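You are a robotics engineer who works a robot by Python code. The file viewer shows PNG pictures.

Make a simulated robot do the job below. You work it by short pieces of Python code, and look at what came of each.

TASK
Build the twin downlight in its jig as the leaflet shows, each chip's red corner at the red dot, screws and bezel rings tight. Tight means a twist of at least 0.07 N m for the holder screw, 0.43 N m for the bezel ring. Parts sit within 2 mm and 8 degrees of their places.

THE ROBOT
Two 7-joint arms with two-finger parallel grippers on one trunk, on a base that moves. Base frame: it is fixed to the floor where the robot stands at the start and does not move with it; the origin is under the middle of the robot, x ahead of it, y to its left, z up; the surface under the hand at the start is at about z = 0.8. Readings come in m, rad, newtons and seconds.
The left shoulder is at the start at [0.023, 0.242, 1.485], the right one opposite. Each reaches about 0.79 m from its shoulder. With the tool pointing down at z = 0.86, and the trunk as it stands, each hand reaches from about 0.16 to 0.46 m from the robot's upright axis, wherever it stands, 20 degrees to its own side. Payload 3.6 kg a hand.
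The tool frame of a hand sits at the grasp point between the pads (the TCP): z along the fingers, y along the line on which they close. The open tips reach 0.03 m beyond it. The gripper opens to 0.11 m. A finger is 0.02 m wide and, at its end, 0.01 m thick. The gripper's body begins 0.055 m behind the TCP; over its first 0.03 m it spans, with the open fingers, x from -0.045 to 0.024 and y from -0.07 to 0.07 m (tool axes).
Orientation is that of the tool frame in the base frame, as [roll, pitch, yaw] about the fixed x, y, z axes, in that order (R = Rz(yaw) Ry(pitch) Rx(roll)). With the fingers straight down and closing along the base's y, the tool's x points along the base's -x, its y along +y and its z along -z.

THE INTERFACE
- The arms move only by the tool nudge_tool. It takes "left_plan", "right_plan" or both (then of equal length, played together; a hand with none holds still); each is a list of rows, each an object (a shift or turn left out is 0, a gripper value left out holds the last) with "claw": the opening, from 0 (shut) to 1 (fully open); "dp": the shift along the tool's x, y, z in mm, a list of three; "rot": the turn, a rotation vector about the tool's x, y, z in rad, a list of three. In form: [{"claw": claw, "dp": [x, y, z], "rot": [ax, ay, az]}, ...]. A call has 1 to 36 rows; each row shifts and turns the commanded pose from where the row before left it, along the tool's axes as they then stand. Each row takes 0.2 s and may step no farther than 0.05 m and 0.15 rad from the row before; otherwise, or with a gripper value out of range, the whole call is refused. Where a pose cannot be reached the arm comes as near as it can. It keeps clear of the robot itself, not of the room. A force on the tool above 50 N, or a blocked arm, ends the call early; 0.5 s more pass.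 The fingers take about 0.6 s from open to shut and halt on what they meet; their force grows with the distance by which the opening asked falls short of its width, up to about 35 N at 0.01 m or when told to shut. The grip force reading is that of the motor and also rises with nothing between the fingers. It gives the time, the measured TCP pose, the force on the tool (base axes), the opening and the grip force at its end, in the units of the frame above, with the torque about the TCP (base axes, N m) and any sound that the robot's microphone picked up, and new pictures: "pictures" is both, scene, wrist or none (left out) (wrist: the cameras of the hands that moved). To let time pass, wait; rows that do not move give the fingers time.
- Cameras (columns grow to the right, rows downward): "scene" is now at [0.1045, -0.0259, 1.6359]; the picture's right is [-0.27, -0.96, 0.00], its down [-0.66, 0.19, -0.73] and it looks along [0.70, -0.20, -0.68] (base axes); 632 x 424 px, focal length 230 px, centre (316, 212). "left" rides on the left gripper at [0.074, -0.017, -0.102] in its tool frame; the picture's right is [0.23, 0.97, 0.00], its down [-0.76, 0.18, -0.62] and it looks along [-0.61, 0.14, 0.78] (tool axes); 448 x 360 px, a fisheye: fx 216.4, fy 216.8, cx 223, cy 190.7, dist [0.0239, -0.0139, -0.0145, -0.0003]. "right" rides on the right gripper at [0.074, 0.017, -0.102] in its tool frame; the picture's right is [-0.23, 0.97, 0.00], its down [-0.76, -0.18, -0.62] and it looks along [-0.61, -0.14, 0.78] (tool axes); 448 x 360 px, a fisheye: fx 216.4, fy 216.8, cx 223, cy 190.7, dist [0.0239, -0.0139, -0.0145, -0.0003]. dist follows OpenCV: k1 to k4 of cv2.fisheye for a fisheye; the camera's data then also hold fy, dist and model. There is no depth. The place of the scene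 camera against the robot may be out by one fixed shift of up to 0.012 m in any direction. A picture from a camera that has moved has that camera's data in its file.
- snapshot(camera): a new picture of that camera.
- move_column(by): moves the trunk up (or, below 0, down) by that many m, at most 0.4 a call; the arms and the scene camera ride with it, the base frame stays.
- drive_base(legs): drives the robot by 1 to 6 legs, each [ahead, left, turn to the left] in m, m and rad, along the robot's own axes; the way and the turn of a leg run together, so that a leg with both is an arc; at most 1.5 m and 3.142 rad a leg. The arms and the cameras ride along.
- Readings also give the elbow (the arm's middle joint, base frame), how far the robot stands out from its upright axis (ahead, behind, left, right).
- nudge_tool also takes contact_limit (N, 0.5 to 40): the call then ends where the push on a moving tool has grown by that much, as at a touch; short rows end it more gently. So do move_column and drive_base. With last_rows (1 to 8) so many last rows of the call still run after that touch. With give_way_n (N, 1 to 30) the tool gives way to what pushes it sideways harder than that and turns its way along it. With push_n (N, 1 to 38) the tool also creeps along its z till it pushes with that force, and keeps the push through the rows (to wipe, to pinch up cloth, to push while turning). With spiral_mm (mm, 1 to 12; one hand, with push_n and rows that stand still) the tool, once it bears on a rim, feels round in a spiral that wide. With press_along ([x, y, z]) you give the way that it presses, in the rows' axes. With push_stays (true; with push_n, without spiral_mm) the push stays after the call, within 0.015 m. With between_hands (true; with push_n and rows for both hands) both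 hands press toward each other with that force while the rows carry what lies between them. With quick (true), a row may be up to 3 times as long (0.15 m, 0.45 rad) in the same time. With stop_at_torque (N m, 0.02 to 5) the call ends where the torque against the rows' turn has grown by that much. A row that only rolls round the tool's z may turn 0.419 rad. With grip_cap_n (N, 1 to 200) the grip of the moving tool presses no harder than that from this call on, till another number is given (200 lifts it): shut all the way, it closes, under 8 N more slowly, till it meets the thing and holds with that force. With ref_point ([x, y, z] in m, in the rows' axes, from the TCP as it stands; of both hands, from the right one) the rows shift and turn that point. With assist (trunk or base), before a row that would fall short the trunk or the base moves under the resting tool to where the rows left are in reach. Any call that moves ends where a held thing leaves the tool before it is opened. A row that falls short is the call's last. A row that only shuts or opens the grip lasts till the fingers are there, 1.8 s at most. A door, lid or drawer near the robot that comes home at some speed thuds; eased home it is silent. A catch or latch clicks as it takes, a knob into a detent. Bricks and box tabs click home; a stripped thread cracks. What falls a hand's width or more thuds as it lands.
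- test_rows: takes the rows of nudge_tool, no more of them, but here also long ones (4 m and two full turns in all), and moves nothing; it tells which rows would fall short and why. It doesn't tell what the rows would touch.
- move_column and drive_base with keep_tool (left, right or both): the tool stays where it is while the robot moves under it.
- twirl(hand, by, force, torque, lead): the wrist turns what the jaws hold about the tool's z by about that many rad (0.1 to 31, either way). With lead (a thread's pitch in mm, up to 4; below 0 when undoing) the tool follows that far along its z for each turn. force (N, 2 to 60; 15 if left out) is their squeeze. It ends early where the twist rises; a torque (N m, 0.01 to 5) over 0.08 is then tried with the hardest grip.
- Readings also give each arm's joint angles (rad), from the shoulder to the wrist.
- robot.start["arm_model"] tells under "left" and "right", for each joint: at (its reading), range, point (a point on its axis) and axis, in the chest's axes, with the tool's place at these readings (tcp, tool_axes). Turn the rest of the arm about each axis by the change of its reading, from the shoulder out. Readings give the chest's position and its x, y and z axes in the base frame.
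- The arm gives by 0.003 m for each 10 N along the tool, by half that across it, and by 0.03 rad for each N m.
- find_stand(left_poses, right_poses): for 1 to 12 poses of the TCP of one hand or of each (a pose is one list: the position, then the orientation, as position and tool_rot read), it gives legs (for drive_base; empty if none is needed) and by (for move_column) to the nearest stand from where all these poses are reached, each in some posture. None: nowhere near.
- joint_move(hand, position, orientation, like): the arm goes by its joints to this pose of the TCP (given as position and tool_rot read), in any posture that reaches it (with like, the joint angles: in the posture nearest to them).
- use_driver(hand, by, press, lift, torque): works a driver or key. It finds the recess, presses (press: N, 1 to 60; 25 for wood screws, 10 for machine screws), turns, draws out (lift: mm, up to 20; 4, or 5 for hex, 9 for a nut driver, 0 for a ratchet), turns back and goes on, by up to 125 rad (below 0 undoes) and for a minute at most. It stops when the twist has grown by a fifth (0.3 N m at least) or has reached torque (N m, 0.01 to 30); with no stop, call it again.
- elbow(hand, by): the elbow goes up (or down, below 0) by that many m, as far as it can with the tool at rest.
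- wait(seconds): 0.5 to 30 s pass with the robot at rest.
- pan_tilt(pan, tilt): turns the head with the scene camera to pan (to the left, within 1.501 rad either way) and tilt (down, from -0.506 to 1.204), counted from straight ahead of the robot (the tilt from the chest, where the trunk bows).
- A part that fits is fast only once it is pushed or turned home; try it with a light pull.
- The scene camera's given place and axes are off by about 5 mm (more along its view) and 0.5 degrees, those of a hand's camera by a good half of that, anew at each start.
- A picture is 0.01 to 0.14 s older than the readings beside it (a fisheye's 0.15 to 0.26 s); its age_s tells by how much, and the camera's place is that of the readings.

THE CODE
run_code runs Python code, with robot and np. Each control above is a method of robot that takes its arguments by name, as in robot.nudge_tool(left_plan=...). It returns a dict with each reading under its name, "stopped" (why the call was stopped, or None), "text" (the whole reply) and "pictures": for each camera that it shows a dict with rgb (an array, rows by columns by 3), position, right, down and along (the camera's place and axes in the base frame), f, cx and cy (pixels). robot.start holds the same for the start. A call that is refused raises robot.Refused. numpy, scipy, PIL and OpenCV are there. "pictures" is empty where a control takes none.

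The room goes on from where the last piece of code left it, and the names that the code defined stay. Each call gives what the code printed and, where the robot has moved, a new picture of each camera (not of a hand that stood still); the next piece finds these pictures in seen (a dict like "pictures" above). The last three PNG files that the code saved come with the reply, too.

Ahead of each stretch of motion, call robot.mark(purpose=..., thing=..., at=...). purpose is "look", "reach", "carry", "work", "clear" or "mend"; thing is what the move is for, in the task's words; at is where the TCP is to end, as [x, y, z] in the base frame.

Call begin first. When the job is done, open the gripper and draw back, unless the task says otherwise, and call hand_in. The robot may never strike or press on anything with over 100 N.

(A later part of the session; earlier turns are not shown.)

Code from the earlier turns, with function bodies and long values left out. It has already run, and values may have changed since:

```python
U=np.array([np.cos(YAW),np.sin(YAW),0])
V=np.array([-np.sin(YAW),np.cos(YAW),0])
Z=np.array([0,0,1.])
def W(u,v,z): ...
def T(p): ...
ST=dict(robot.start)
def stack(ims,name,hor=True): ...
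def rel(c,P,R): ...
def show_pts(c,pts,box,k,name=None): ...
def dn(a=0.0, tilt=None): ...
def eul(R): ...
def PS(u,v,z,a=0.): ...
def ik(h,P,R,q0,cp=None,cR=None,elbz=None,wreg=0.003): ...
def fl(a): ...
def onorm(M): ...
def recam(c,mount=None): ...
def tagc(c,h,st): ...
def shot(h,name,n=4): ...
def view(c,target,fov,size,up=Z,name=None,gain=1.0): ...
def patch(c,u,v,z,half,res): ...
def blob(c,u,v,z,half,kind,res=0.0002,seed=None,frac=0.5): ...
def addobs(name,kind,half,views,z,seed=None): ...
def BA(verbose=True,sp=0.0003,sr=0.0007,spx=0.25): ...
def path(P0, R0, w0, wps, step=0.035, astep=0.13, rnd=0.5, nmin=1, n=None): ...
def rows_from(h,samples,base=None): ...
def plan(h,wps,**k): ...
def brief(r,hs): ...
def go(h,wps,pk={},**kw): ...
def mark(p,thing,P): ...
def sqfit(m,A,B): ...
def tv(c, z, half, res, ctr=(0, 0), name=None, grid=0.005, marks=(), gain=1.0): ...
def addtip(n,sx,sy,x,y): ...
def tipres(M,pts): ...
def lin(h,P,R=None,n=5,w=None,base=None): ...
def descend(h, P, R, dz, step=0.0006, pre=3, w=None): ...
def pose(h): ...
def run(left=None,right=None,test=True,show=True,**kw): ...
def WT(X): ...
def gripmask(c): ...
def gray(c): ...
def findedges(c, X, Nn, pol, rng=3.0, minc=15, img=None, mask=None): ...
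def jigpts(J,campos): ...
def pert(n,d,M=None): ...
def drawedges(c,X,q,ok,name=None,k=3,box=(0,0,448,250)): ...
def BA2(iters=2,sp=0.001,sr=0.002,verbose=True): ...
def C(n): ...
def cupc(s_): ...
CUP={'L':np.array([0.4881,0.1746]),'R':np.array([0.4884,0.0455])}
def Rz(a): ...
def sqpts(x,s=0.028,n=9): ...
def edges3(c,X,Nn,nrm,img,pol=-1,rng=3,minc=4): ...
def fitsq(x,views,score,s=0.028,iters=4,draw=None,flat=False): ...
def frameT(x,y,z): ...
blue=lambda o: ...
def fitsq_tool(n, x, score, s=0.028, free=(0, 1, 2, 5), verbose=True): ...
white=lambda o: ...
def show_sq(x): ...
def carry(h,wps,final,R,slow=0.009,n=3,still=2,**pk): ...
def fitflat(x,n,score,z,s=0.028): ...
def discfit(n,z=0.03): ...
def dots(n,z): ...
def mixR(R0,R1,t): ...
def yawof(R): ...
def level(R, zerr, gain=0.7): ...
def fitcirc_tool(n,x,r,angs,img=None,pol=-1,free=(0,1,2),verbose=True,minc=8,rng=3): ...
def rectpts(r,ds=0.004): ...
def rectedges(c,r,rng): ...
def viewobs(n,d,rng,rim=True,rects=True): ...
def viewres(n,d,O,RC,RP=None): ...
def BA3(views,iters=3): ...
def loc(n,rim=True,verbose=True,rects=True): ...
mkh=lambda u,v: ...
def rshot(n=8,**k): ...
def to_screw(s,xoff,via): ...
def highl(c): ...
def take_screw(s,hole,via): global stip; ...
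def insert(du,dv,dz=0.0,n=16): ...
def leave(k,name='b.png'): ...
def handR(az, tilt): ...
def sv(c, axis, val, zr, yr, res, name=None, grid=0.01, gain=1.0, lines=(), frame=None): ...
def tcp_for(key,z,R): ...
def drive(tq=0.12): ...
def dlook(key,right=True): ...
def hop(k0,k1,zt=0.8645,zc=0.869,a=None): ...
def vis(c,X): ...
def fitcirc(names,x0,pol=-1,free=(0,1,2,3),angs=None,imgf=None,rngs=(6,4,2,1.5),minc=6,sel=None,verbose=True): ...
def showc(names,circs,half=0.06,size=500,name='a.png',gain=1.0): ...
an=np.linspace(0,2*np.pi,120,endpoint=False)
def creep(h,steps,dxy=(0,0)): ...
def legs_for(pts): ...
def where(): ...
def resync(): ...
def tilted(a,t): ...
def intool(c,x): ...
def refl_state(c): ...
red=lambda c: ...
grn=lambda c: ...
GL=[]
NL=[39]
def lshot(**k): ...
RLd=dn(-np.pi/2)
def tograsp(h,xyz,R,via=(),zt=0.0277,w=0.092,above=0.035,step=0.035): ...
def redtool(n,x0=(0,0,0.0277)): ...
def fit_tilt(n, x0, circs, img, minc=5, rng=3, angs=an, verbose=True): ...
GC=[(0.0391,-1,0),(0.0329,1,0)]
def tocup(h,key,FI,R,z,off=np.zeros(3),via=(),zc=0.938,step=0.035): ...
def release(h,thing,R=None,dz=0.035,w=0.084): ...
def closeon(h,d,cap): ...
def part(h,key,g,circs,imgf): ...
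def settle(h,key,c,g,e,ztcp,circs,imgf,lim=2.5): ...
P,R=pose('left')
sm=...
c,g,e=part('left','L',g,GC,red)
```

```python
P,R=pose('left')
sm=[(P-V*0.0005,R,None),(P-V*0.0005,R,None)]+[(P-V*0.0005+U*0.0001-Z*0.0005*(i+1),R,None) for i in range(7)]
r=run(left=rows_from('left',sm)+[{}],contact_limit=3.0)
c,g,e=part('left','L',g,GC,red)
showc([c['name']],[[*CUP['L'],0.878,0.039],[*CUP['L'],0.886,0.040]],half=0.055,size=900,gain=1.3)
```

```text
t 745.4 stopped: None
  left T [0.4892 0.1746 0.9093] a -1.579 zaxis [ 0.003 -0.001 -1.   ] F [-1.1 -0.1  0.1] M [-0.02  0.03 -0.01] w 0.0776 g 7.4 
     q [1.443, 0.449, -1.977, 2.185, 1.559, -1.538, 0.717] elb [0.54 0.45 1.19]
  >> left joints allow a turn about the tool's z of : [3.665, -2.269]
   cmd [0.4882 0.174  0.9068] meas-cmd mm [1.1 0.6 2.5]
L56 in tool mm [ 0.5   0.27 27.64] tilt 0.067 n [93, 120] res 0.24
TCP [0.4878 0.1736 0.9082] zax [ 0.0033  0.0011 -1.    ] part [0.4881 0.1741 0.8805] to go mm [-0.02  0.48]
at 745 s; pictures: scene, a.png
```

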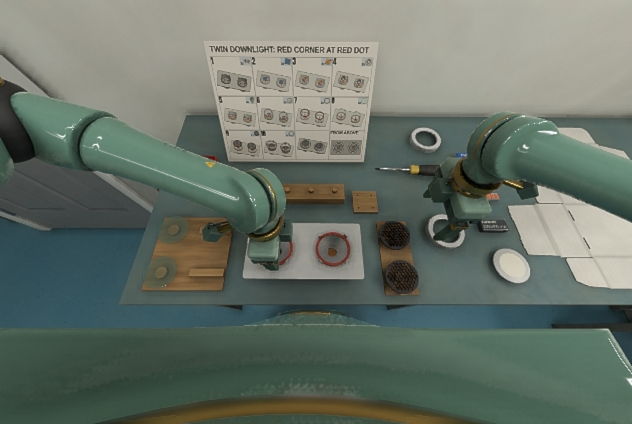

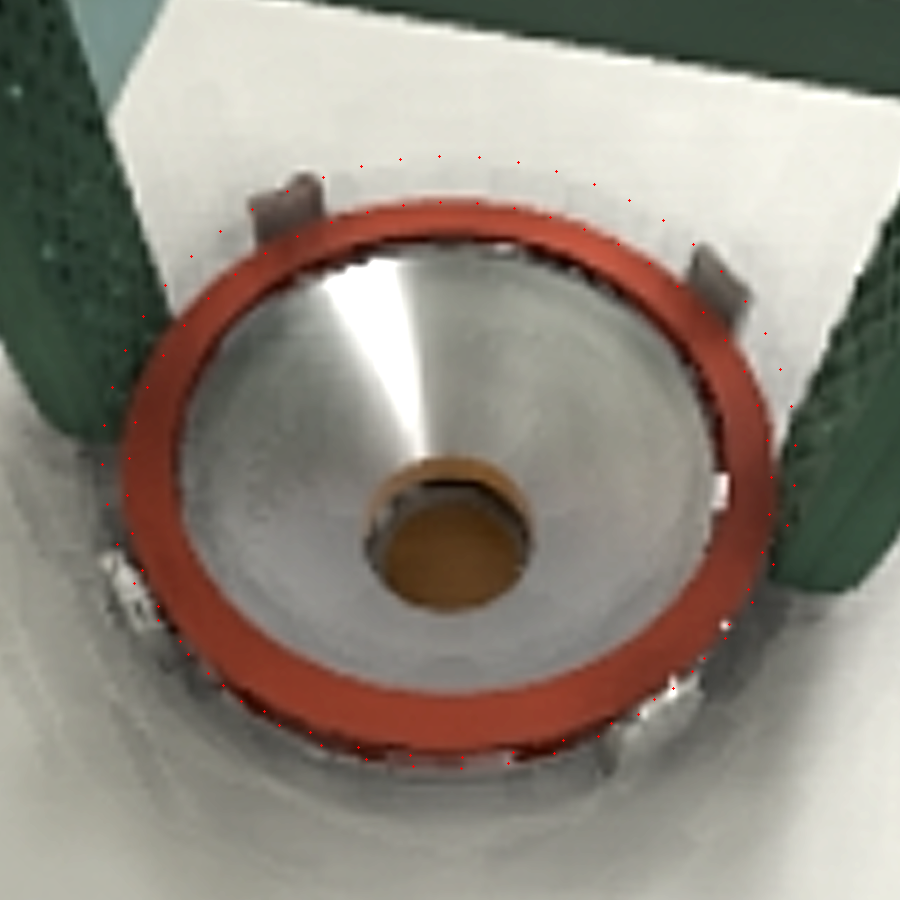

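```python
r=release('left','gasket 2')
c=lshot(); n=c['name']
xo=fitcirc([n],[*CUP['L'],0.878,0.0391],imgf=red,free=(0,1,2),rngs=(3,2,1.5)); xi=fitcirc([n],[*CUP['L'],0.878,0.0329],imgf=red,pol=1,free=(0,1,2),rngs=(3,2,1.5))
gg=fit_tilt(n,intool(c,xi),GC,red(c))
for i in range(2): GL[i]=fitcirc(['L37','L38','L1','Ld6','Ld7','L39','L47'],GL[i],imgf=grn,minc=3,rngs=(3,2,1.5))
showc(['L39','L47'],[GL[0]],half=0.055,size=700,gain=1.3)
```

```text
t 747.2 stopped: None
  left T [0.4908 0.1751 0.9418] a -1.579 zaxis [ 0.001 -0.001 -1.   ] F [ 0.  -0.1  0.5] M [ 0.03 -0.    0.02] w 0.0893 g 0.1 
     q [1.532, 0.456, -1.948, 2.244, 1.663, -1.564, 0.742] elb [0.54 0.45 1.22]
  >> left_mean force : [-0.39, 0.25, 0.13]
  >> right_mean force : [0.5, -0.41, 0.03]
  >> left joints allow a turn about the tool's z of : [3.665, -2.269]
   cmd [0.4882 0.174  0.9418] meas-cmd mm [ 2.7  1.1 -0. ]
L57 true TCP [0.4885 0.1739 0.9428] +- [0.13 0.14 0.19] corr [-2.3 -1.2  1.   0.8 -2.   6.5] zaxis [ 0.0026 -0.0002 -1.    ] a -1.5721 {'jig': 66, 'block': 0, 'rack': 88, 'lboard': 0} res 0.12
['L57'] [0.4883 0.1744 0.8782 0.0391] n [120] res 0.11
['L57'] [0.4883 0.1746 0.8785 0.0329] n [120] res 0.15
L57 in tool mm [ 0.54 -0.4  64.6 ] tilt -0.002 n [120, 120] res 0.15
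['L37', 'L38', 'L1', 'Ld6', 'Ld7', 'L39', 'L47'] [0.4475 0.4567 0.8155 0.0391] n [68, 81, 110, 92, 49, 27, 24] res 0.49
['L37', 'L38', 'L1', 'Ld6', 'Ld7', 'L39', 'L47'] [0.5574 0.4559 0.8164 0.0392] n [90, 92, 54, 65, 64, 52, 44] res 0.57
at 747 s; pictures: scene, left, a.png
```

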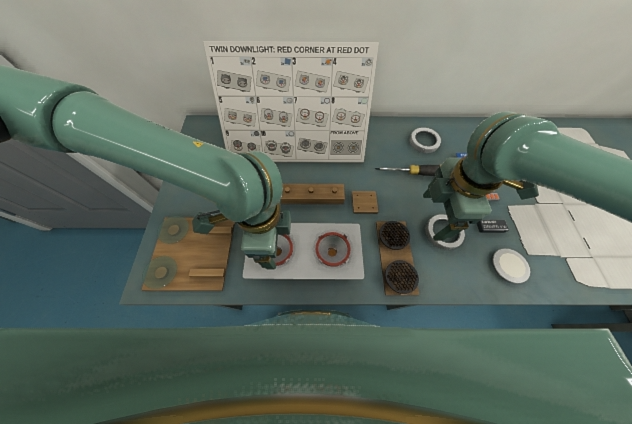

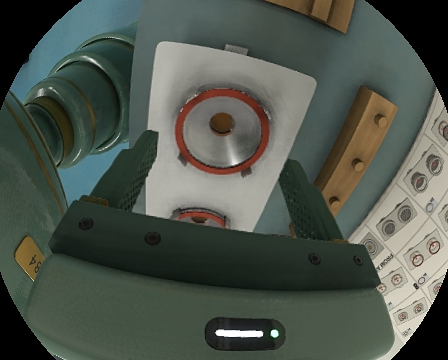

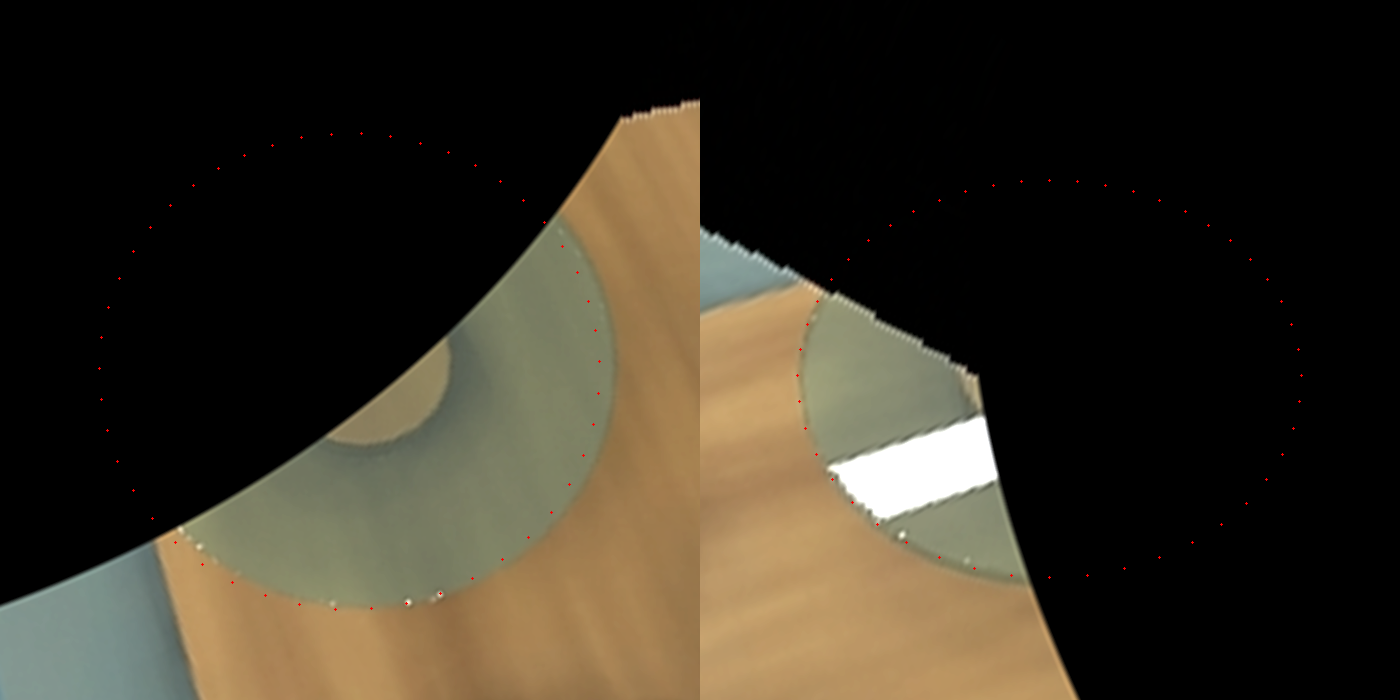

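```python
ll,Pg=tograsp('left',[0.4470,0.4568,0.8157],RLd,via=[(W(0.475,0.30,0.935),RLd,0.092)],zt=0.0275)
mark('reach','glass 1',Pg)
r=run(left=ll)
n='L%d'%NL[0]; NL[0]+=1; shot('left',n,8)
GLC=[(0.0391,-1,0)]
g=fit_tilt(n,[0,0,0.027],GLC,grn(C(n)),rng=5,minc=3)
x=fitcirc_tool(n,g[:3],0.0391,an,img=grn(C(n)),minc=3)
tv(C(n),x[2],0.05,0.00012,name='a.png',grid=0.01,marks=[(x[0],x[1],0.039)],gain=1.2)
```

```text
t 750.3 stopped: None
  left T [0.4485 0.4566 0.8418] a -1.579 zaxis [ 0.003 -0.003 -1.   ] F [0.9 0.4 0.2] M [ 0.03  0.01 -0.02] w 0.0919 g 0.1 
     q [1.299, 1.395, -2.122, 2.192, 1.173, -1.077, -0.23] elb [0.32 0.64 1.22]
  >> left_mean force : [-0.24, 0.07, 0.03]
  >> right_mean force : [0.18, -0.24, -0.11]
  >> left joints allow a turn about the tool's z of : [2.793, -3.142]
   cmd [0.447  0.4568 0.8432] meas-cmd mm [ 1.5 -0.2 -1.4]
L58 in tool mm [-0.45  0.14 26.04] tilt -0.019 n [112] res 0.21
L58 circle in tool mm [-0.24 -0.04 25.28 39.1 ] n 111 res 0.22
at 750 s; pictures: scene, left, a.png
```

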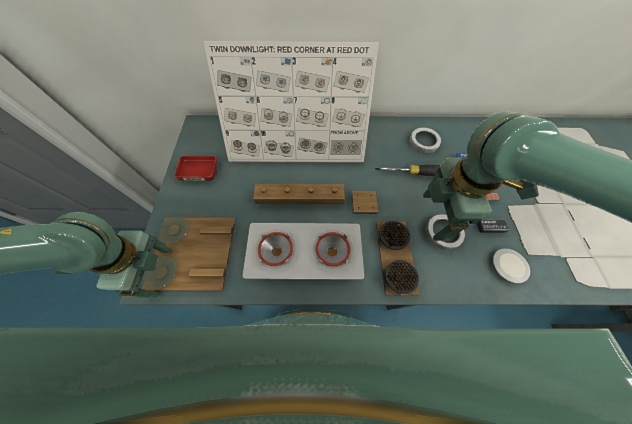

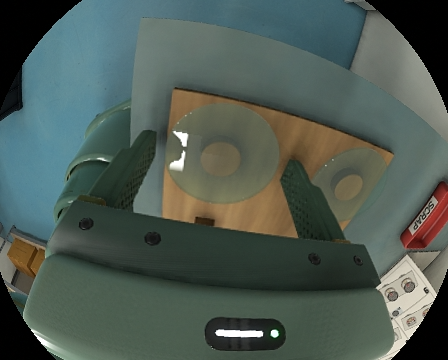

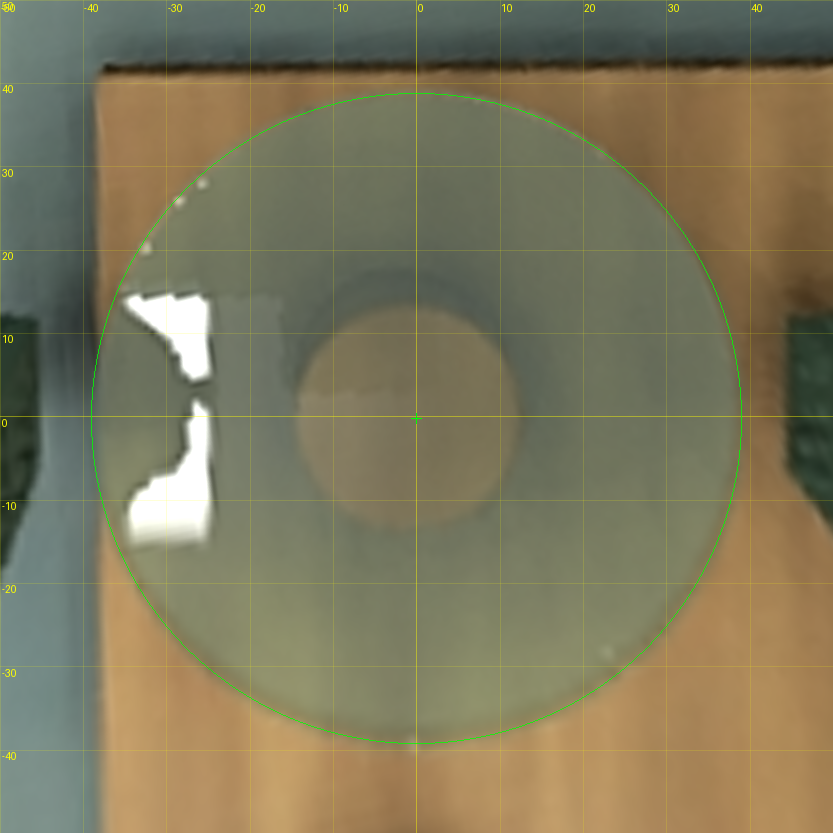

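```python
r=closeon('left',[-0.0002,0.0,-0.001],10)
n='L%d'%NL[0]; NL[0]+=1; shot('left',n,8)
g0=fit_tilt(n,g,GLC,grn(C(n)),minc=3); x0=fitcirc_tool(n,g0[:3],0.0391,an,img=grn(C(n)),minc=3)
if 0.075<ST['left_gripper_width']<0.079 and x0[2]<0.028:
    mark('carry','glass 1',W(*CUP['R'],0.9095)); P,R=pose('left')
    r=run(left=rows_from('left',[(P+Z*0.003,R,None),(P+Z*0.01,R,None),(P+Z*0.02,R,None)])+[{},{}])
    n='L%d'%NL[0]; NL[0]+=1; shot('left',n,8)
    g=fit_tilt(n,g0,GLC,grn(C(n)),minc=3)
tv(C(n),x0[2],0.05,0.00012,name='a.png',grid=0.01,marks=[(x0[0],x0[1],0.039)],gain=1.2)
```

```text
t 752.5 stopped: None
  left T [0.4493 0.4578 0.8446] a -1.577 zaxis [ 0.001 -0.005 -1.   ] F [-0.3 -0.5  1.1] M [ 0.    0.   -0.03] w 0.0773 g 8.5 
     q [1.302, 1.4, -2.119, 2.197, 1.182, -1.084, -0.234] elb [0.32 0.64 1.22]
  >> left_mean force : [-0.37, 0.34, 1.06]
  >> right_mean force : [-0.29, -0.32, -0.07]
  >> left joints allow a turn about the tool's z of : [2.793, -3.142]
   cmd [0.447  0.4566 0.8442] meas-cmd mm [2.3 1.2 0.4]
L59 in tool mm [-0.46  0.22 27.88] tilt -0.021 n [94] res 0.15
L59 circle in tool mm [-0.14  0.09 26.96 39.1 ] n 94 res 0.21
t 753.6 stopped: None
  left T [0.4479 0.4566 0.8642] a -1.577 zaxis [ 0.001 -0.007 -1.   ] F [-0.4 -0.  -0.6] M [-0.04 -0.01  0.  ] w 0.0773 g 8.2 
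     q [1.333, 1.445, -2.096, 2.25, 1.237, -1.145, -0.246] elb [0.31 0.64 1.23]
  >> left_mean force : [-0.12, 0.23, 0.05]
  >> right_mean force : [0.26, -0.33, -0.53]
  >> left joints allow a turn about the tool's z of : [2.793, -3.142]
   cmd [0.447  0.4566 0.8642] meas-cmd mm [ 0.9 -0.   0. ]
L60 in tool mm [-0.49  0.27 28.02] tilt -0.022 n [90] res 0.18
at 754 s; pictures: scene, left, a.png
```

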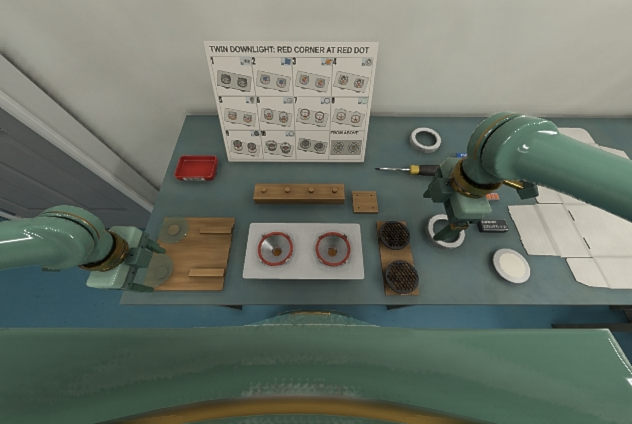

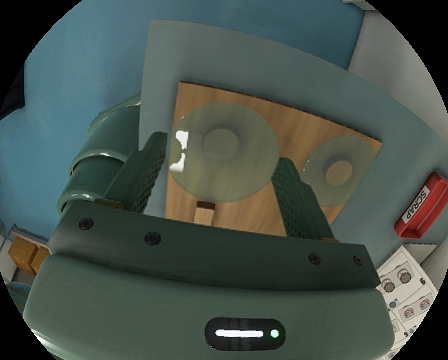

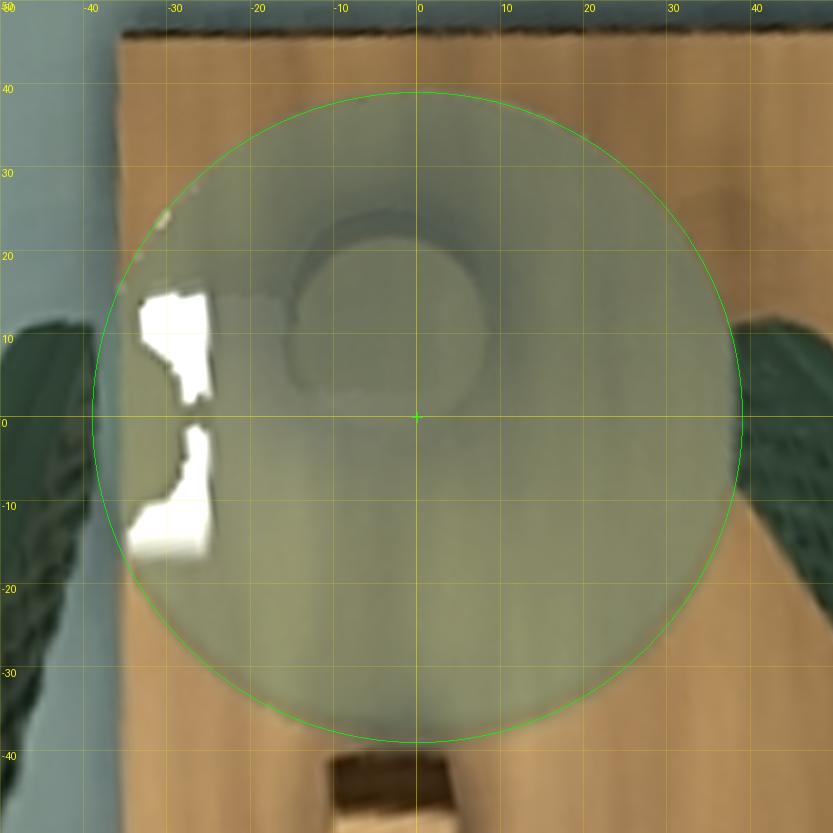

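```python
FI=np.array([-0.0003,0.0002,0.0277])
def tocup2(h,key,FI,R,z,off=np.zeros(3),zc=0.936,step=0.03):
    P,R0=pose(h); Pf=W(*CUP[key],z)-R@FI+off; Pb=Pf.copy(); Pb[2]=zc
    dv=Pb-P; dv[2]=0; L=np.linalg.norm(dv); dv/=L
    Pm=P+dv*min(0.5*L,max(0.02,L-0.16)); Pm[2]=zc
    rows=plan(h,[(Pm,mixR(R0,R,0.4)),(Pb,R),(Pf+Z*0.008,R)],step=step); b=(Pf+Z*0.008,R)
    return rows+rows_from(h,lin(h,Pf,R,3,base=b),base=b)+[{},{},{}]
r=run(left=tocup2('left','R',FI,RLd,0.8935,off=0.0004*U+0.0011*V))
def gstate(key,FI):
    c=lshot(verbose=False); pp=T(c['P']+c['R']@FI); e=np.array(CUP[key])+np.array([0.0,-0.0006])-pp[:2]
    print('TCP',np.round(T(c['P']),4),'zax',np.round(T(c['R'][:,2]),4),'part',np.round(pp,4),'to go mm',np.round(e*1e3,2))
    tv(c,0.027,0.05,0.00012,name='a.png',grid=0,marks=[(-0.00014,0.0001,0.0391)],gain=1.2)
    return c,e
c,e=gstate('R',FI)
```

```text
t 758.1 stopped: None
  left T [0.4873 0.0486 0.9219] a -1.577 zaxis [ 0.001 -0.004 -1.   ] F [-0.2 -0.7 -1.1] M [0.01 0.04 0.01] w 0.0773 g 8.5 
     q [1.438, 0.044, -1.888, 1.89, 1.724, -1.595, 0.817] elb [0.55 0.32 1.19]
  >> left_mean force : [0.38, -0.25, -0.47]
  >> right_mean force : [0.18, -0.18, 0.29]
  >> left joints allow a turn about the tool's z of : [3.84, -2.269]
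   cmd [0.4886 0.0469 0.9212] meas-cmd mm [-1.3  1.7  0.7]
TCP [0.4878 0.0472 0.9214] zax [ 0.0011 -0.0005 -1.    ] part [0.488  0.0468 0.8937] to go mm [ 0.4  -1.94]
at 758 s; pictures: scene, left, a.png
```

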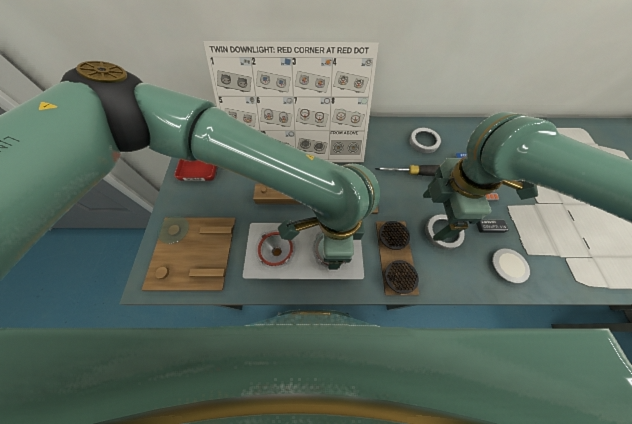

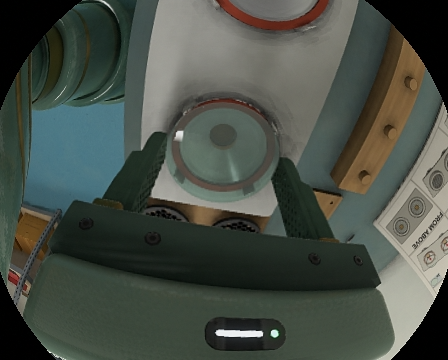

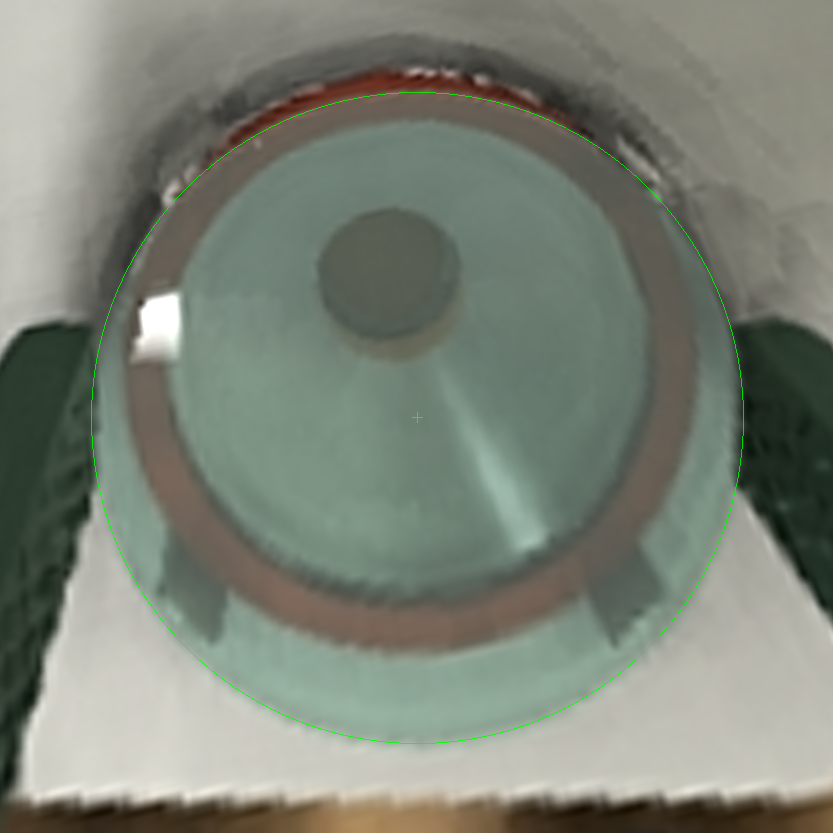

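```python
P,R=pose('left')
r=run(left=rows_from('left',lin('left',P+0.0003*U-0.0015*V-0.004*Z,R,4))+[{},{}],show=False)
c,e=gstate('R',FI)
```

```text
TCP [0.4881 0.0441 0.9174] zax [ 0.0019 -0.0005 -1.    ] part [0.4883 0.0438 0.8897] to go mm [0.06 1.08]
at 759 s; pictures: scene, left, a.png
```

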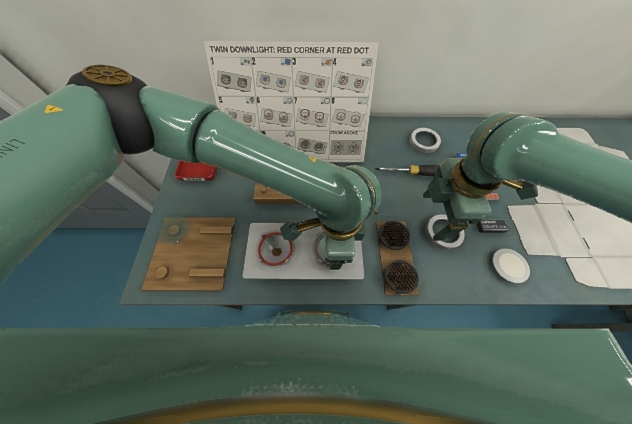

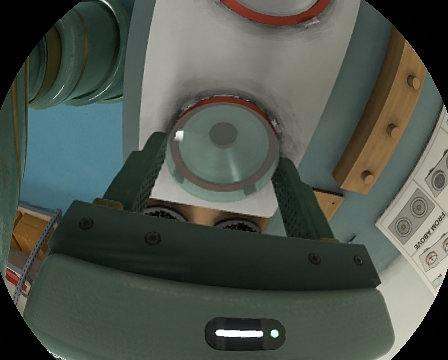

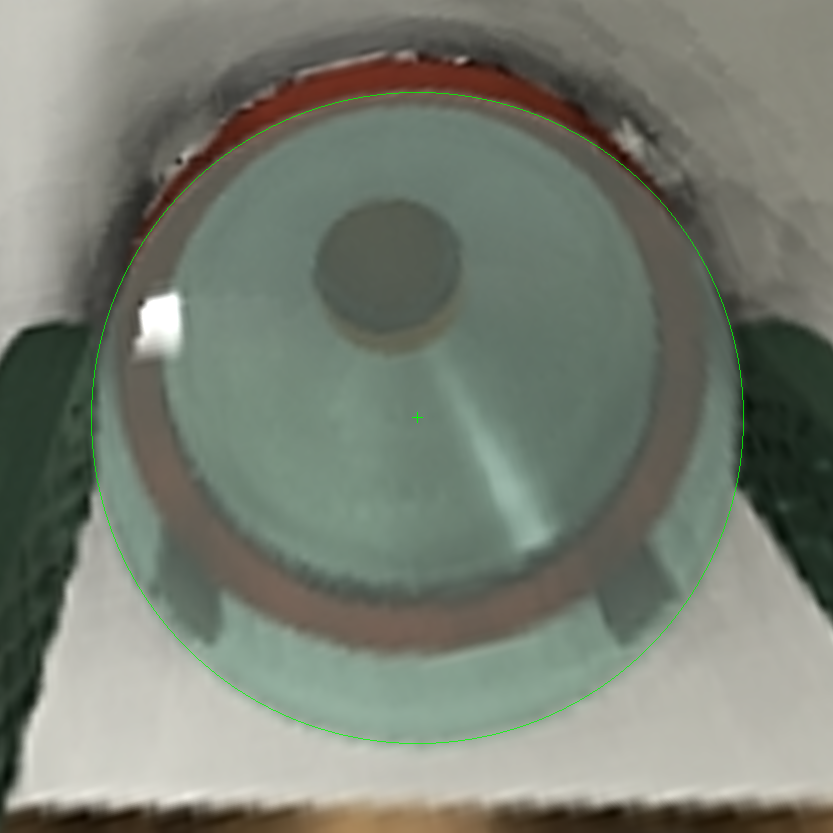

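```python
r=run(left=creep('left',[0.0004,0.0004,0.0004],(0.0,0.0008))+[{},{}],show=False)
c,e=gstate('R',FI)
```

```text
TCP [0.4886 0.0451 0.9169] zax [ 0.0017 -0.0005 -1.    ] part [0.4889 0.0448 0.8892] to go mm [-0.5   0.12]
at 761 s; pictures: scene, a.png
```

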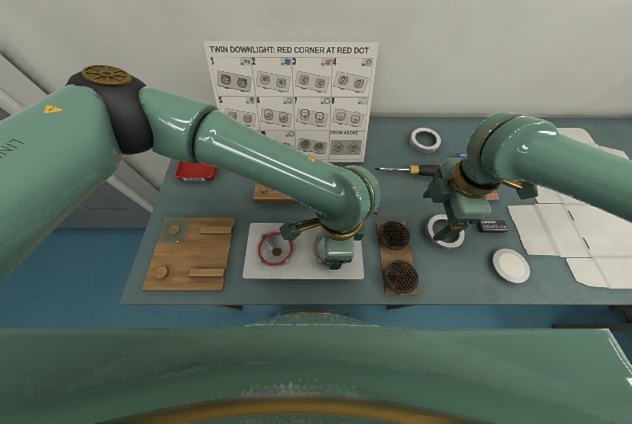

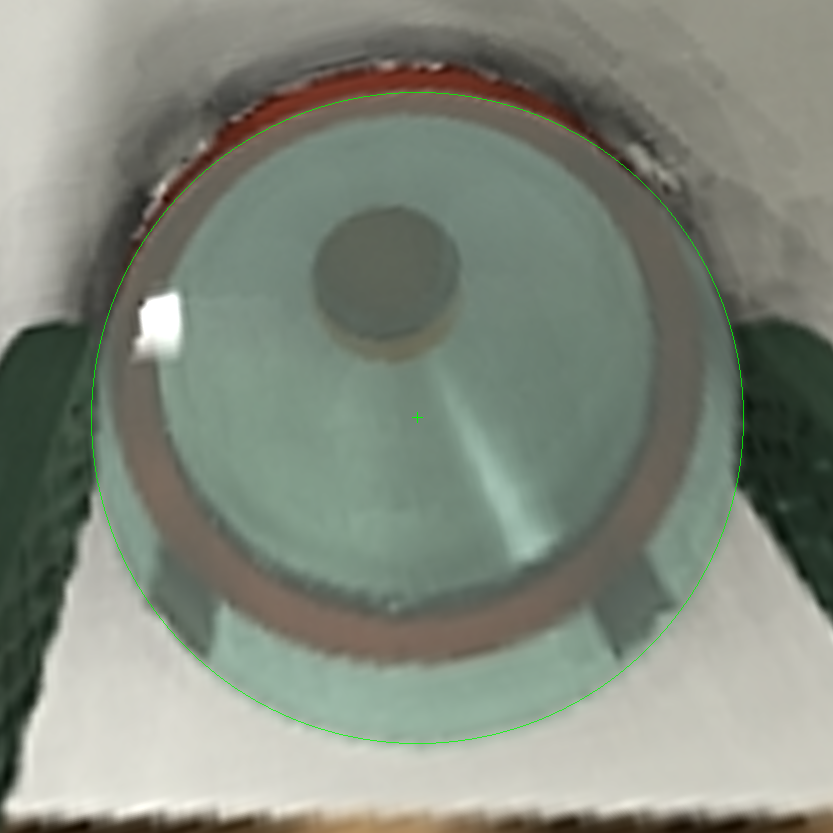

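```python
r=run(left=creep('left',[0.0003]+[0.0007]*8+[0.0005]*6,(-0.0003,-0.0001))+[{}],contact_limit=2.5)
c,e=gstate('R',FI)
gl2=lambda c:(c['f32'][...,1]-c['f32'][...,0]).astype(np.float32)*3
g=fit_tilt(c['name'],g0,GLC,gl2(c),minc=4,rng=4)
```

```text
t 763.9 stopped: None
  left T [0.4878 0.0457 0.9088] a -1.577 zaxis [ 0.002 -0.004 -1.   ] F [0.2 0.1 1.9] M [-0.01 -0.02 -0.01] w 0.0773 g 8.1 
     q [1.41, 0.035, -1.902, 1.861, 1.695, -1.581, 0.801] elb [0.56 0.32 1.18]
  >> left joints allow a turn about the tool's z of : [3.84, -2.269]
   cmd [0.4886 0.0461 0.9071] meas-cmd mm [-0.8 -0.4  1.7]
TCP [0.4881 0.0456 0.9096] zax [ 0.0035 -0.0012 -1.    ] part [0.4884 0.0453 0.8819] to go mm [-0.03 -0.41]
L64 in tool mm [-0.91  0.18 28.25] tilt -0.047 n [80] res 0.20
at 764 s; pictures: scene, left, a.png
```

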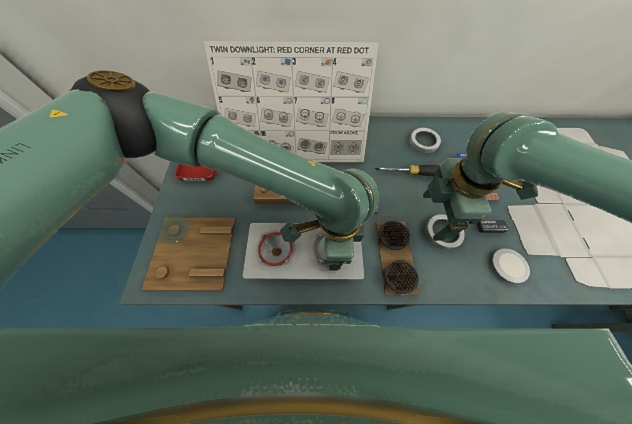

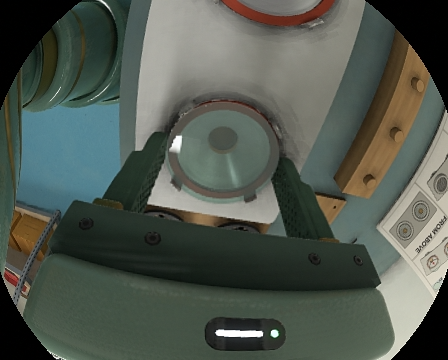

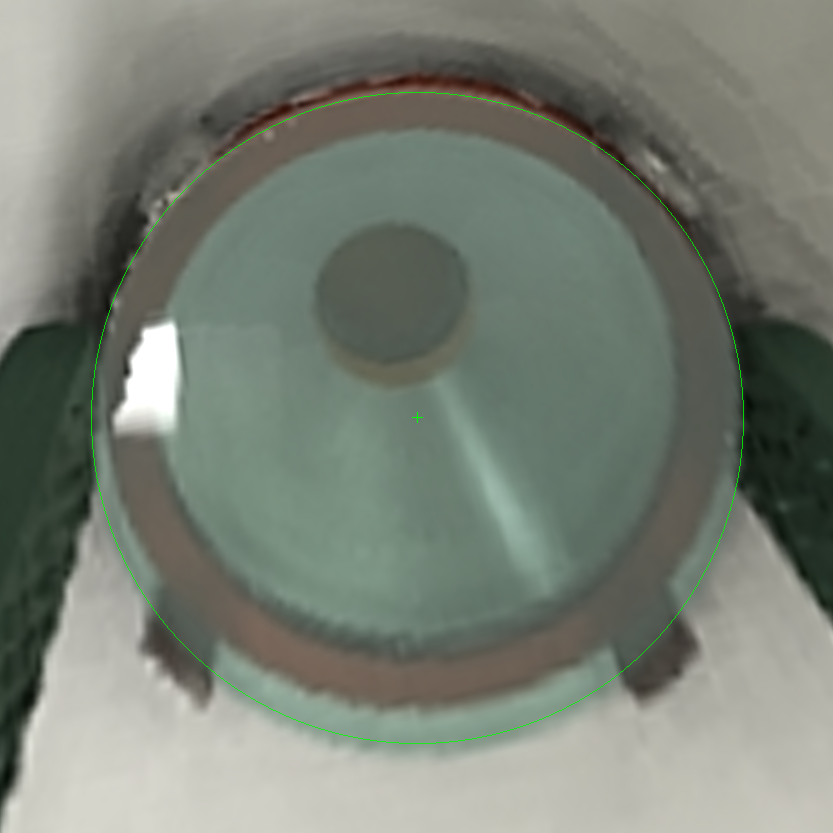

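```python
r=release('left','glass 1')
c=lshot(); n=c['name']
xo=fitcirc([n],[*CUP['R'],0.8805,0.0391],imgf=gray,pol=1,free=(0,1,2),rngs=(3,2,1.5))
showc(['L46',n],[[*CUP['R'],0.8815,0.039]],half=0.055,size=800,gain=1.3)
```

```text
t 766.0 stopped: None
  left T [0.4872 0.0445 0.9438] a -1.577 zaxis [ 0.002 -0.004 -1.   ] F [ 0.4 -0.1 -0.7] M [-0.03  0.01  0.02] w 0.0901 g 0.1 
     q [1.494, 0.033, -1.866, 1.916, 1.787, -1.611, 0.841] elb [0.56 0.32 1.2 ]
  >> left_mean force : [-0.47, 0.39, 0.19]
  >> right_mean force : [0.06, -0.14, 0.15]
  >> left joints allow a turn about the tool's z of : [4.014, -2.269]
   cmd [0.4886 0.0461 0.9421] meas-cmd mm [-1.4 -1.6  1.7]
L65 true TCP [0.4872 0.0437 0.9433] +- [0.1  0.3  0.16] corr [-0.  -0.8 -0.5  5.2 -1.5  7. ] zaxis [ 0.0031  0.0012 -1.    ] a -1.5696 {'jig': 79, 'block': 9, 'rack': 103, 'lboard': 22} res 0.17
['L65'] [0.489  0.046  0.8794 0.0391] n [87] res 0.32
at 766 s; pictures: scene, left, a.png
```

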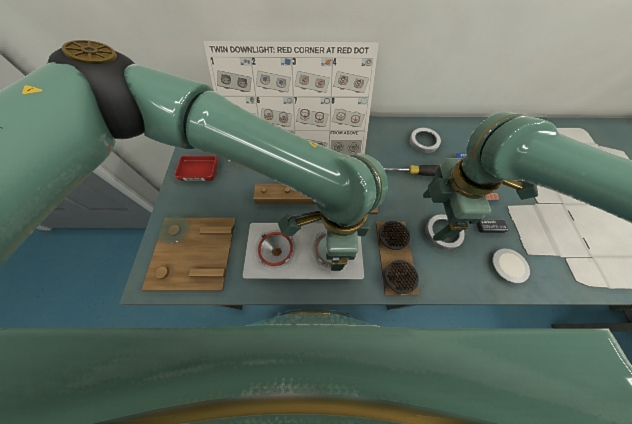

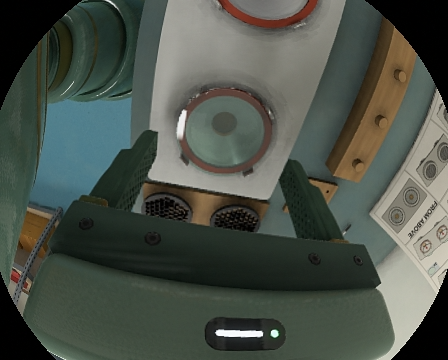

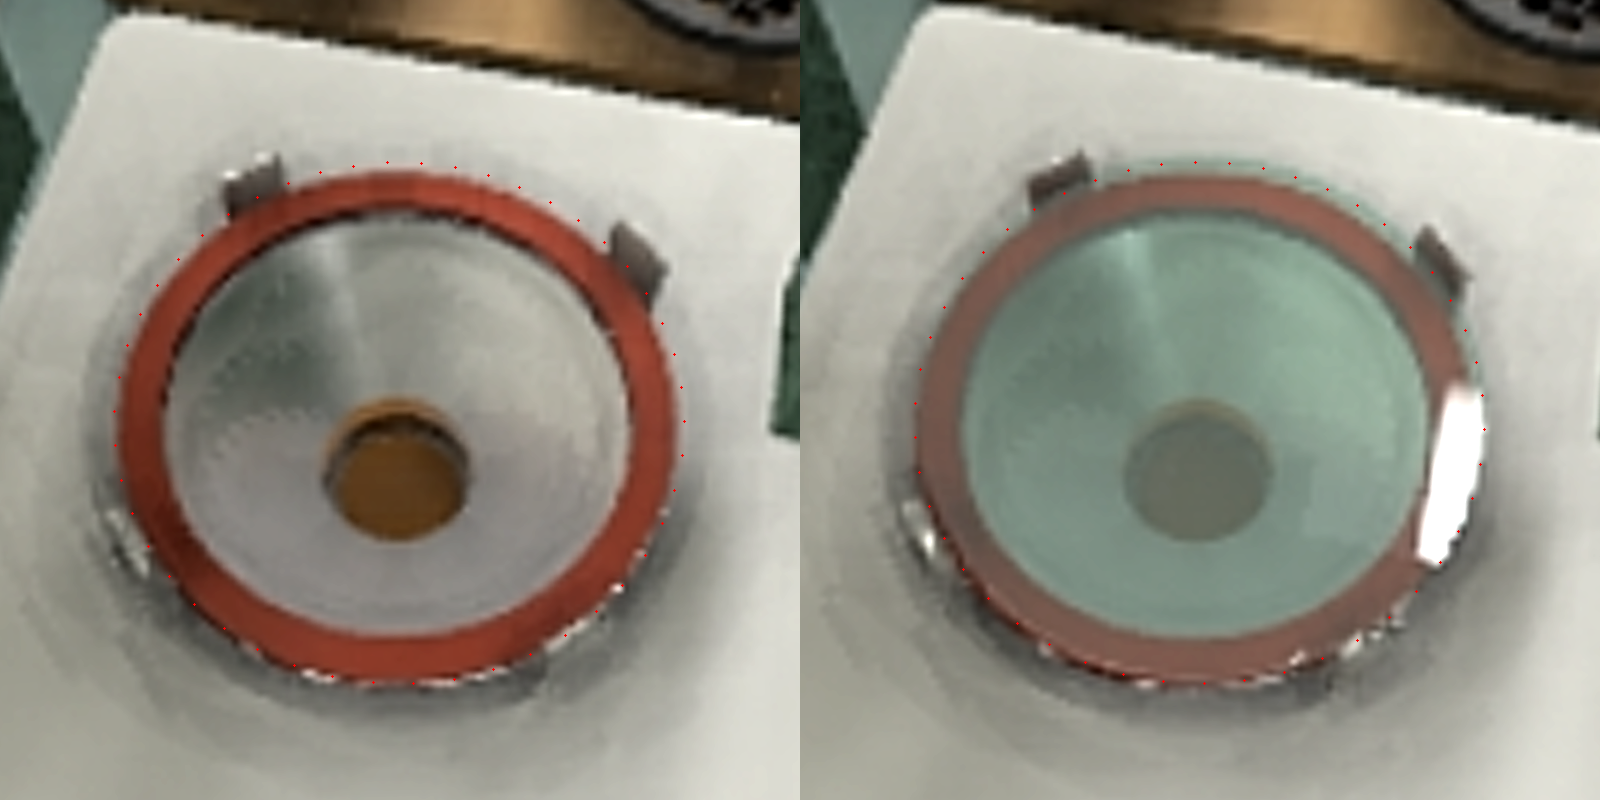

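```python
ll,Pg=tograsp('left',[0.5568,0.4560,0.8160],RLd,via=[(W(0.53,0.30,0.935),RLd,0.092)],zt=0.0278)
mark('reach','glass 2',Pg)
r=run(left=ll)
n='L%d'%NL[0]; NL[0]+=1; shot('left',n,8)
g=fit_tilt(n,[0,0,0.027],GLC,grn(C(n)),rng=5,minc=3)
x=fitcirc_tool(n,g[:3],0.0391,an,img=grn(C(n)),minc=3)
tv(C(n),x[2],0.05,0.00015,name='a.png',grid=0.01,marks=[(x[0],x[1],0.039)],gain=1.2)
```

```text
t 770.2 stopped: None
  left T [0.5567 0.4542 0.8462] a -1.577 zaxis [ 0.006 -0.006 -1.   ] F [-0.7 -0.7  0.1] M [ 0.03  0.03 -0.03] w 0.0912 g 0.0 
     q [1.297, 1.196, -1.915, 1.901, 1.484, -1.152, -0.412] elb [0.38 0.61 1.2 ]
  >> left_mean force : [-0.11, -0.02, 0.14]
  >> right_mean force : [0.02, -0.11, 0.06]
  >> left joints allow a turn about the tool's z of : [2.618, -3.316]
   cmd [0.5568 0.456  0.8438] meas-cmd mm [-0.1 -1.8  2.4]
L66 in tool mm [ 0.57  1.42 29.1 ] tilt -0.016 n [116] res 0.18
L66 circle in tool mm [ 0.71  1.35 28.54 39.1 ] n 116 res 0.28
at 770 s; pictures: scene, left, a.png
```

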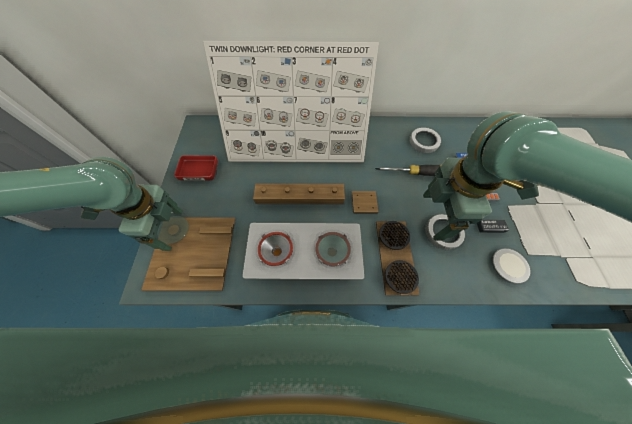

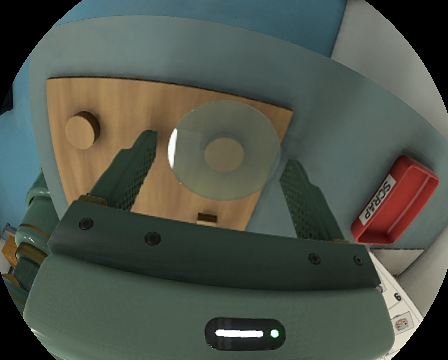

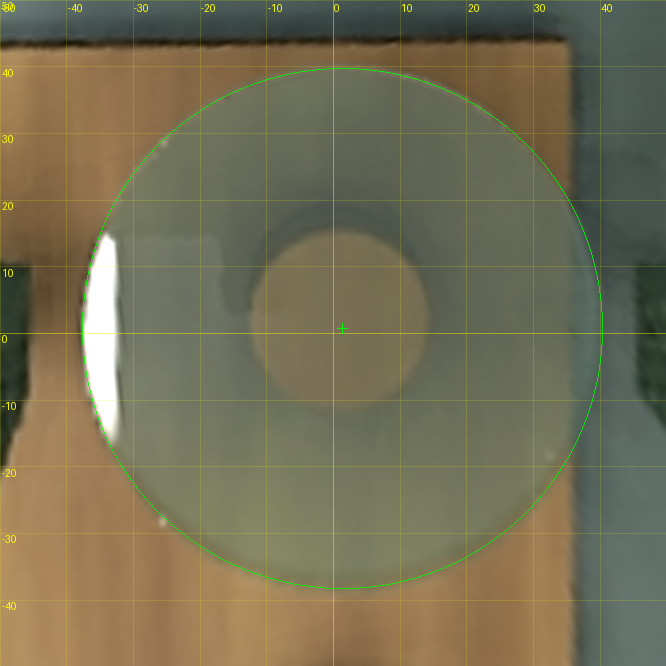

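```python
r=closeon('left',[0.0004,0.0008,0.0018],10)
n='L%d'%NL[0]; NL[0]+=1; shot('left',n,8)
g0=fit_tilt(n,[0,0,0.027],GLC,grn(C(n)),minc=3); x0=fitcirc_tool(n,g0[:3],0.0391,an,img=grn(C(n)),minc=3)
if 0.075<ST['left_gripper_width']<0.079 and x0[2]<0.0275:
    mark('carry','glass 2',W(*CUP['L'],0.9095)); P,R=pose('left')
    r=run(left=rows_from('left',[(P+Z*0.003,R,None),(P+Z*0.01,R,None),(P+Z*0.02,R,None)])+[{},{}])
    n='L%d'%NL[0]; NL[0]+=1; shot('left',n,8)
    g=fit_tilt(n,g0,GLC,grn(C(n)),minc=3)
tv(C(n),x0[2],0.05,0.00015,name='a.png',grid=0.01,marks=[(x0[0],x0[1],0.039)],gain=1.2)
```

```text
t 772.3 stopped: None
  left T [0.559  0.4547 0.844 ] a -1.578 zaxis [ 0.004  0.004 -1.   ] F [0.9 0.5 2. ] M [-0.01  0.01 -0.01] w 0.0772 g 9.4 
     q [1.293, 1.183, -1.915, 1.89, 1.48, -1.157, -0.405] elb [0.38 0.61 1.21]
  >> left_mean force : [0.48, 0.0, 1.33]
  >> right_mean force : [-0.08, -0.03, 0.2]
  >> left joints allow a turn about the tool's z of : [2.618, -3.316]
   cmd [0.5576 0.4564 0.842 ] meas-cmd mm [ 1.4 -1.7  2. ]
L67 in tool mm [ 0.48  0.2  27.42] tilt -0.026 n [89] res 0.16
L67 circle in tool mm [ 0.88  0.1  26.22 39.1 ] n 87 res 0.20
t 773.4 stopped: None
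  left T [0.557  0.4541 0.8633] a -1.578 zaxis [ 0.004  0.004 -1.   ] F [ 0.2 -0.1  0.2] M [-0.    0.04  0.02] w 0.0772 g 9.2 
     q [1.328, 1.216, -1.901, 1.939, 1.517, -1.211, -0.391] elb [0.37 0.62 1.21]
  >> left_mean force : [-0.06, -0.21, -0.14]
  >> right_mean force : [-0.29, -0.28, -0.02]
  >> left joints allow a turn about the tool's z of : [2.618, -3.316]
   cmd [0.5576 0.4564 0.862 ] meas-cmd mm [-0.6 -2.3  1.3]
L68 in tool mm [ 0.46  0.18 27.48] tilt -0.026 n [90] res 0.16
at 773 s; pictures: scene, left, a.png
```

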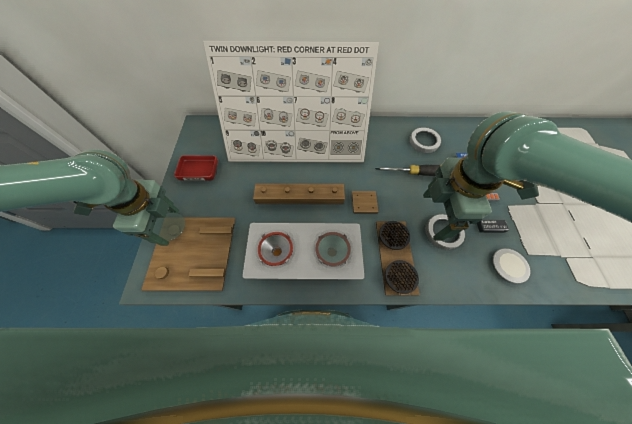

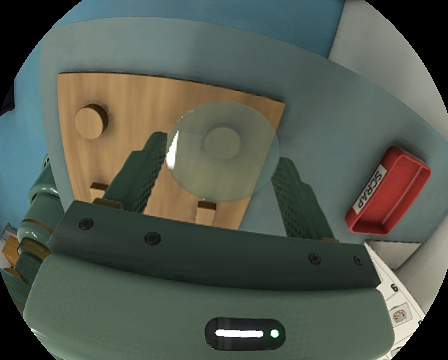

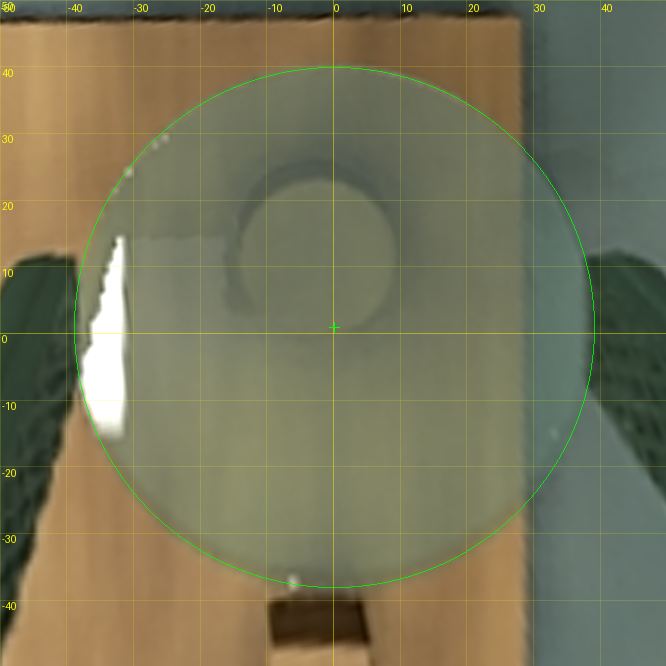

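```python
FI=np.array([0.00065,0.0002,0.0271])
def gstate(key,FI,bias=(0.0,-0.0003),h='left'):
    c=lshot(verbose=False); pp=T(c['P']+c['R']@FI); e=np.array(CUP[key])+np.array(bias)-pp[:2]
    print('TCP',np.round(T(c['P']),4),'zax',np.round(T(c['R'][:,2]),4),'part',np.round(pp,4),'to go mm',np.round(e*1e3,2))
    tv(c,x0[2],0.05,0.00014,name='a.png',grid=0,marks=[(x0[0],x0[1],0.0391)],gain=1.2)
    return c,e
r=run(left=tocup2('left','L',FI,RLd,0.8925,off=0.0002*U-0.0002*V))
c,e=gstate('L',FI)
```

```text
t 775.3 stopped: stopped in row 8 (left hand): the held thing left the tool; the commanded pose is now the measured one
  left T [0.524  0.3244 0.937 ] a -1.574 zaxis [ 0.002 -0.005 -1.   ] F [-0.  -0.2 -0.2] M [-0.06  0.01  0.01] w 0.0592 g 0.1 
     q [1.47, 1.009, -1.892, 2.283, 1.611, -1.52, 0.218] elb [0.44 0.58 1.22]
  >> left joints allow a turn about the tool's z of : [3.142, -2.793]
  >> stopped in row 8 (left hand) : the held thing left the tool; the commanded pose is now the measured one
   cmd [0.5248 0.3229 0.9346] meas-cmd mm [-0.8  1.5  2.4]
TCP [0.5237 0.3235 0.9364] zax [ 0.0035 -0.006  -1.    ] part [0.524  0.324  0.9093] to go mm [ -35.89 -149.65]
at 776 s; pictures: scene, left, a.png
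```

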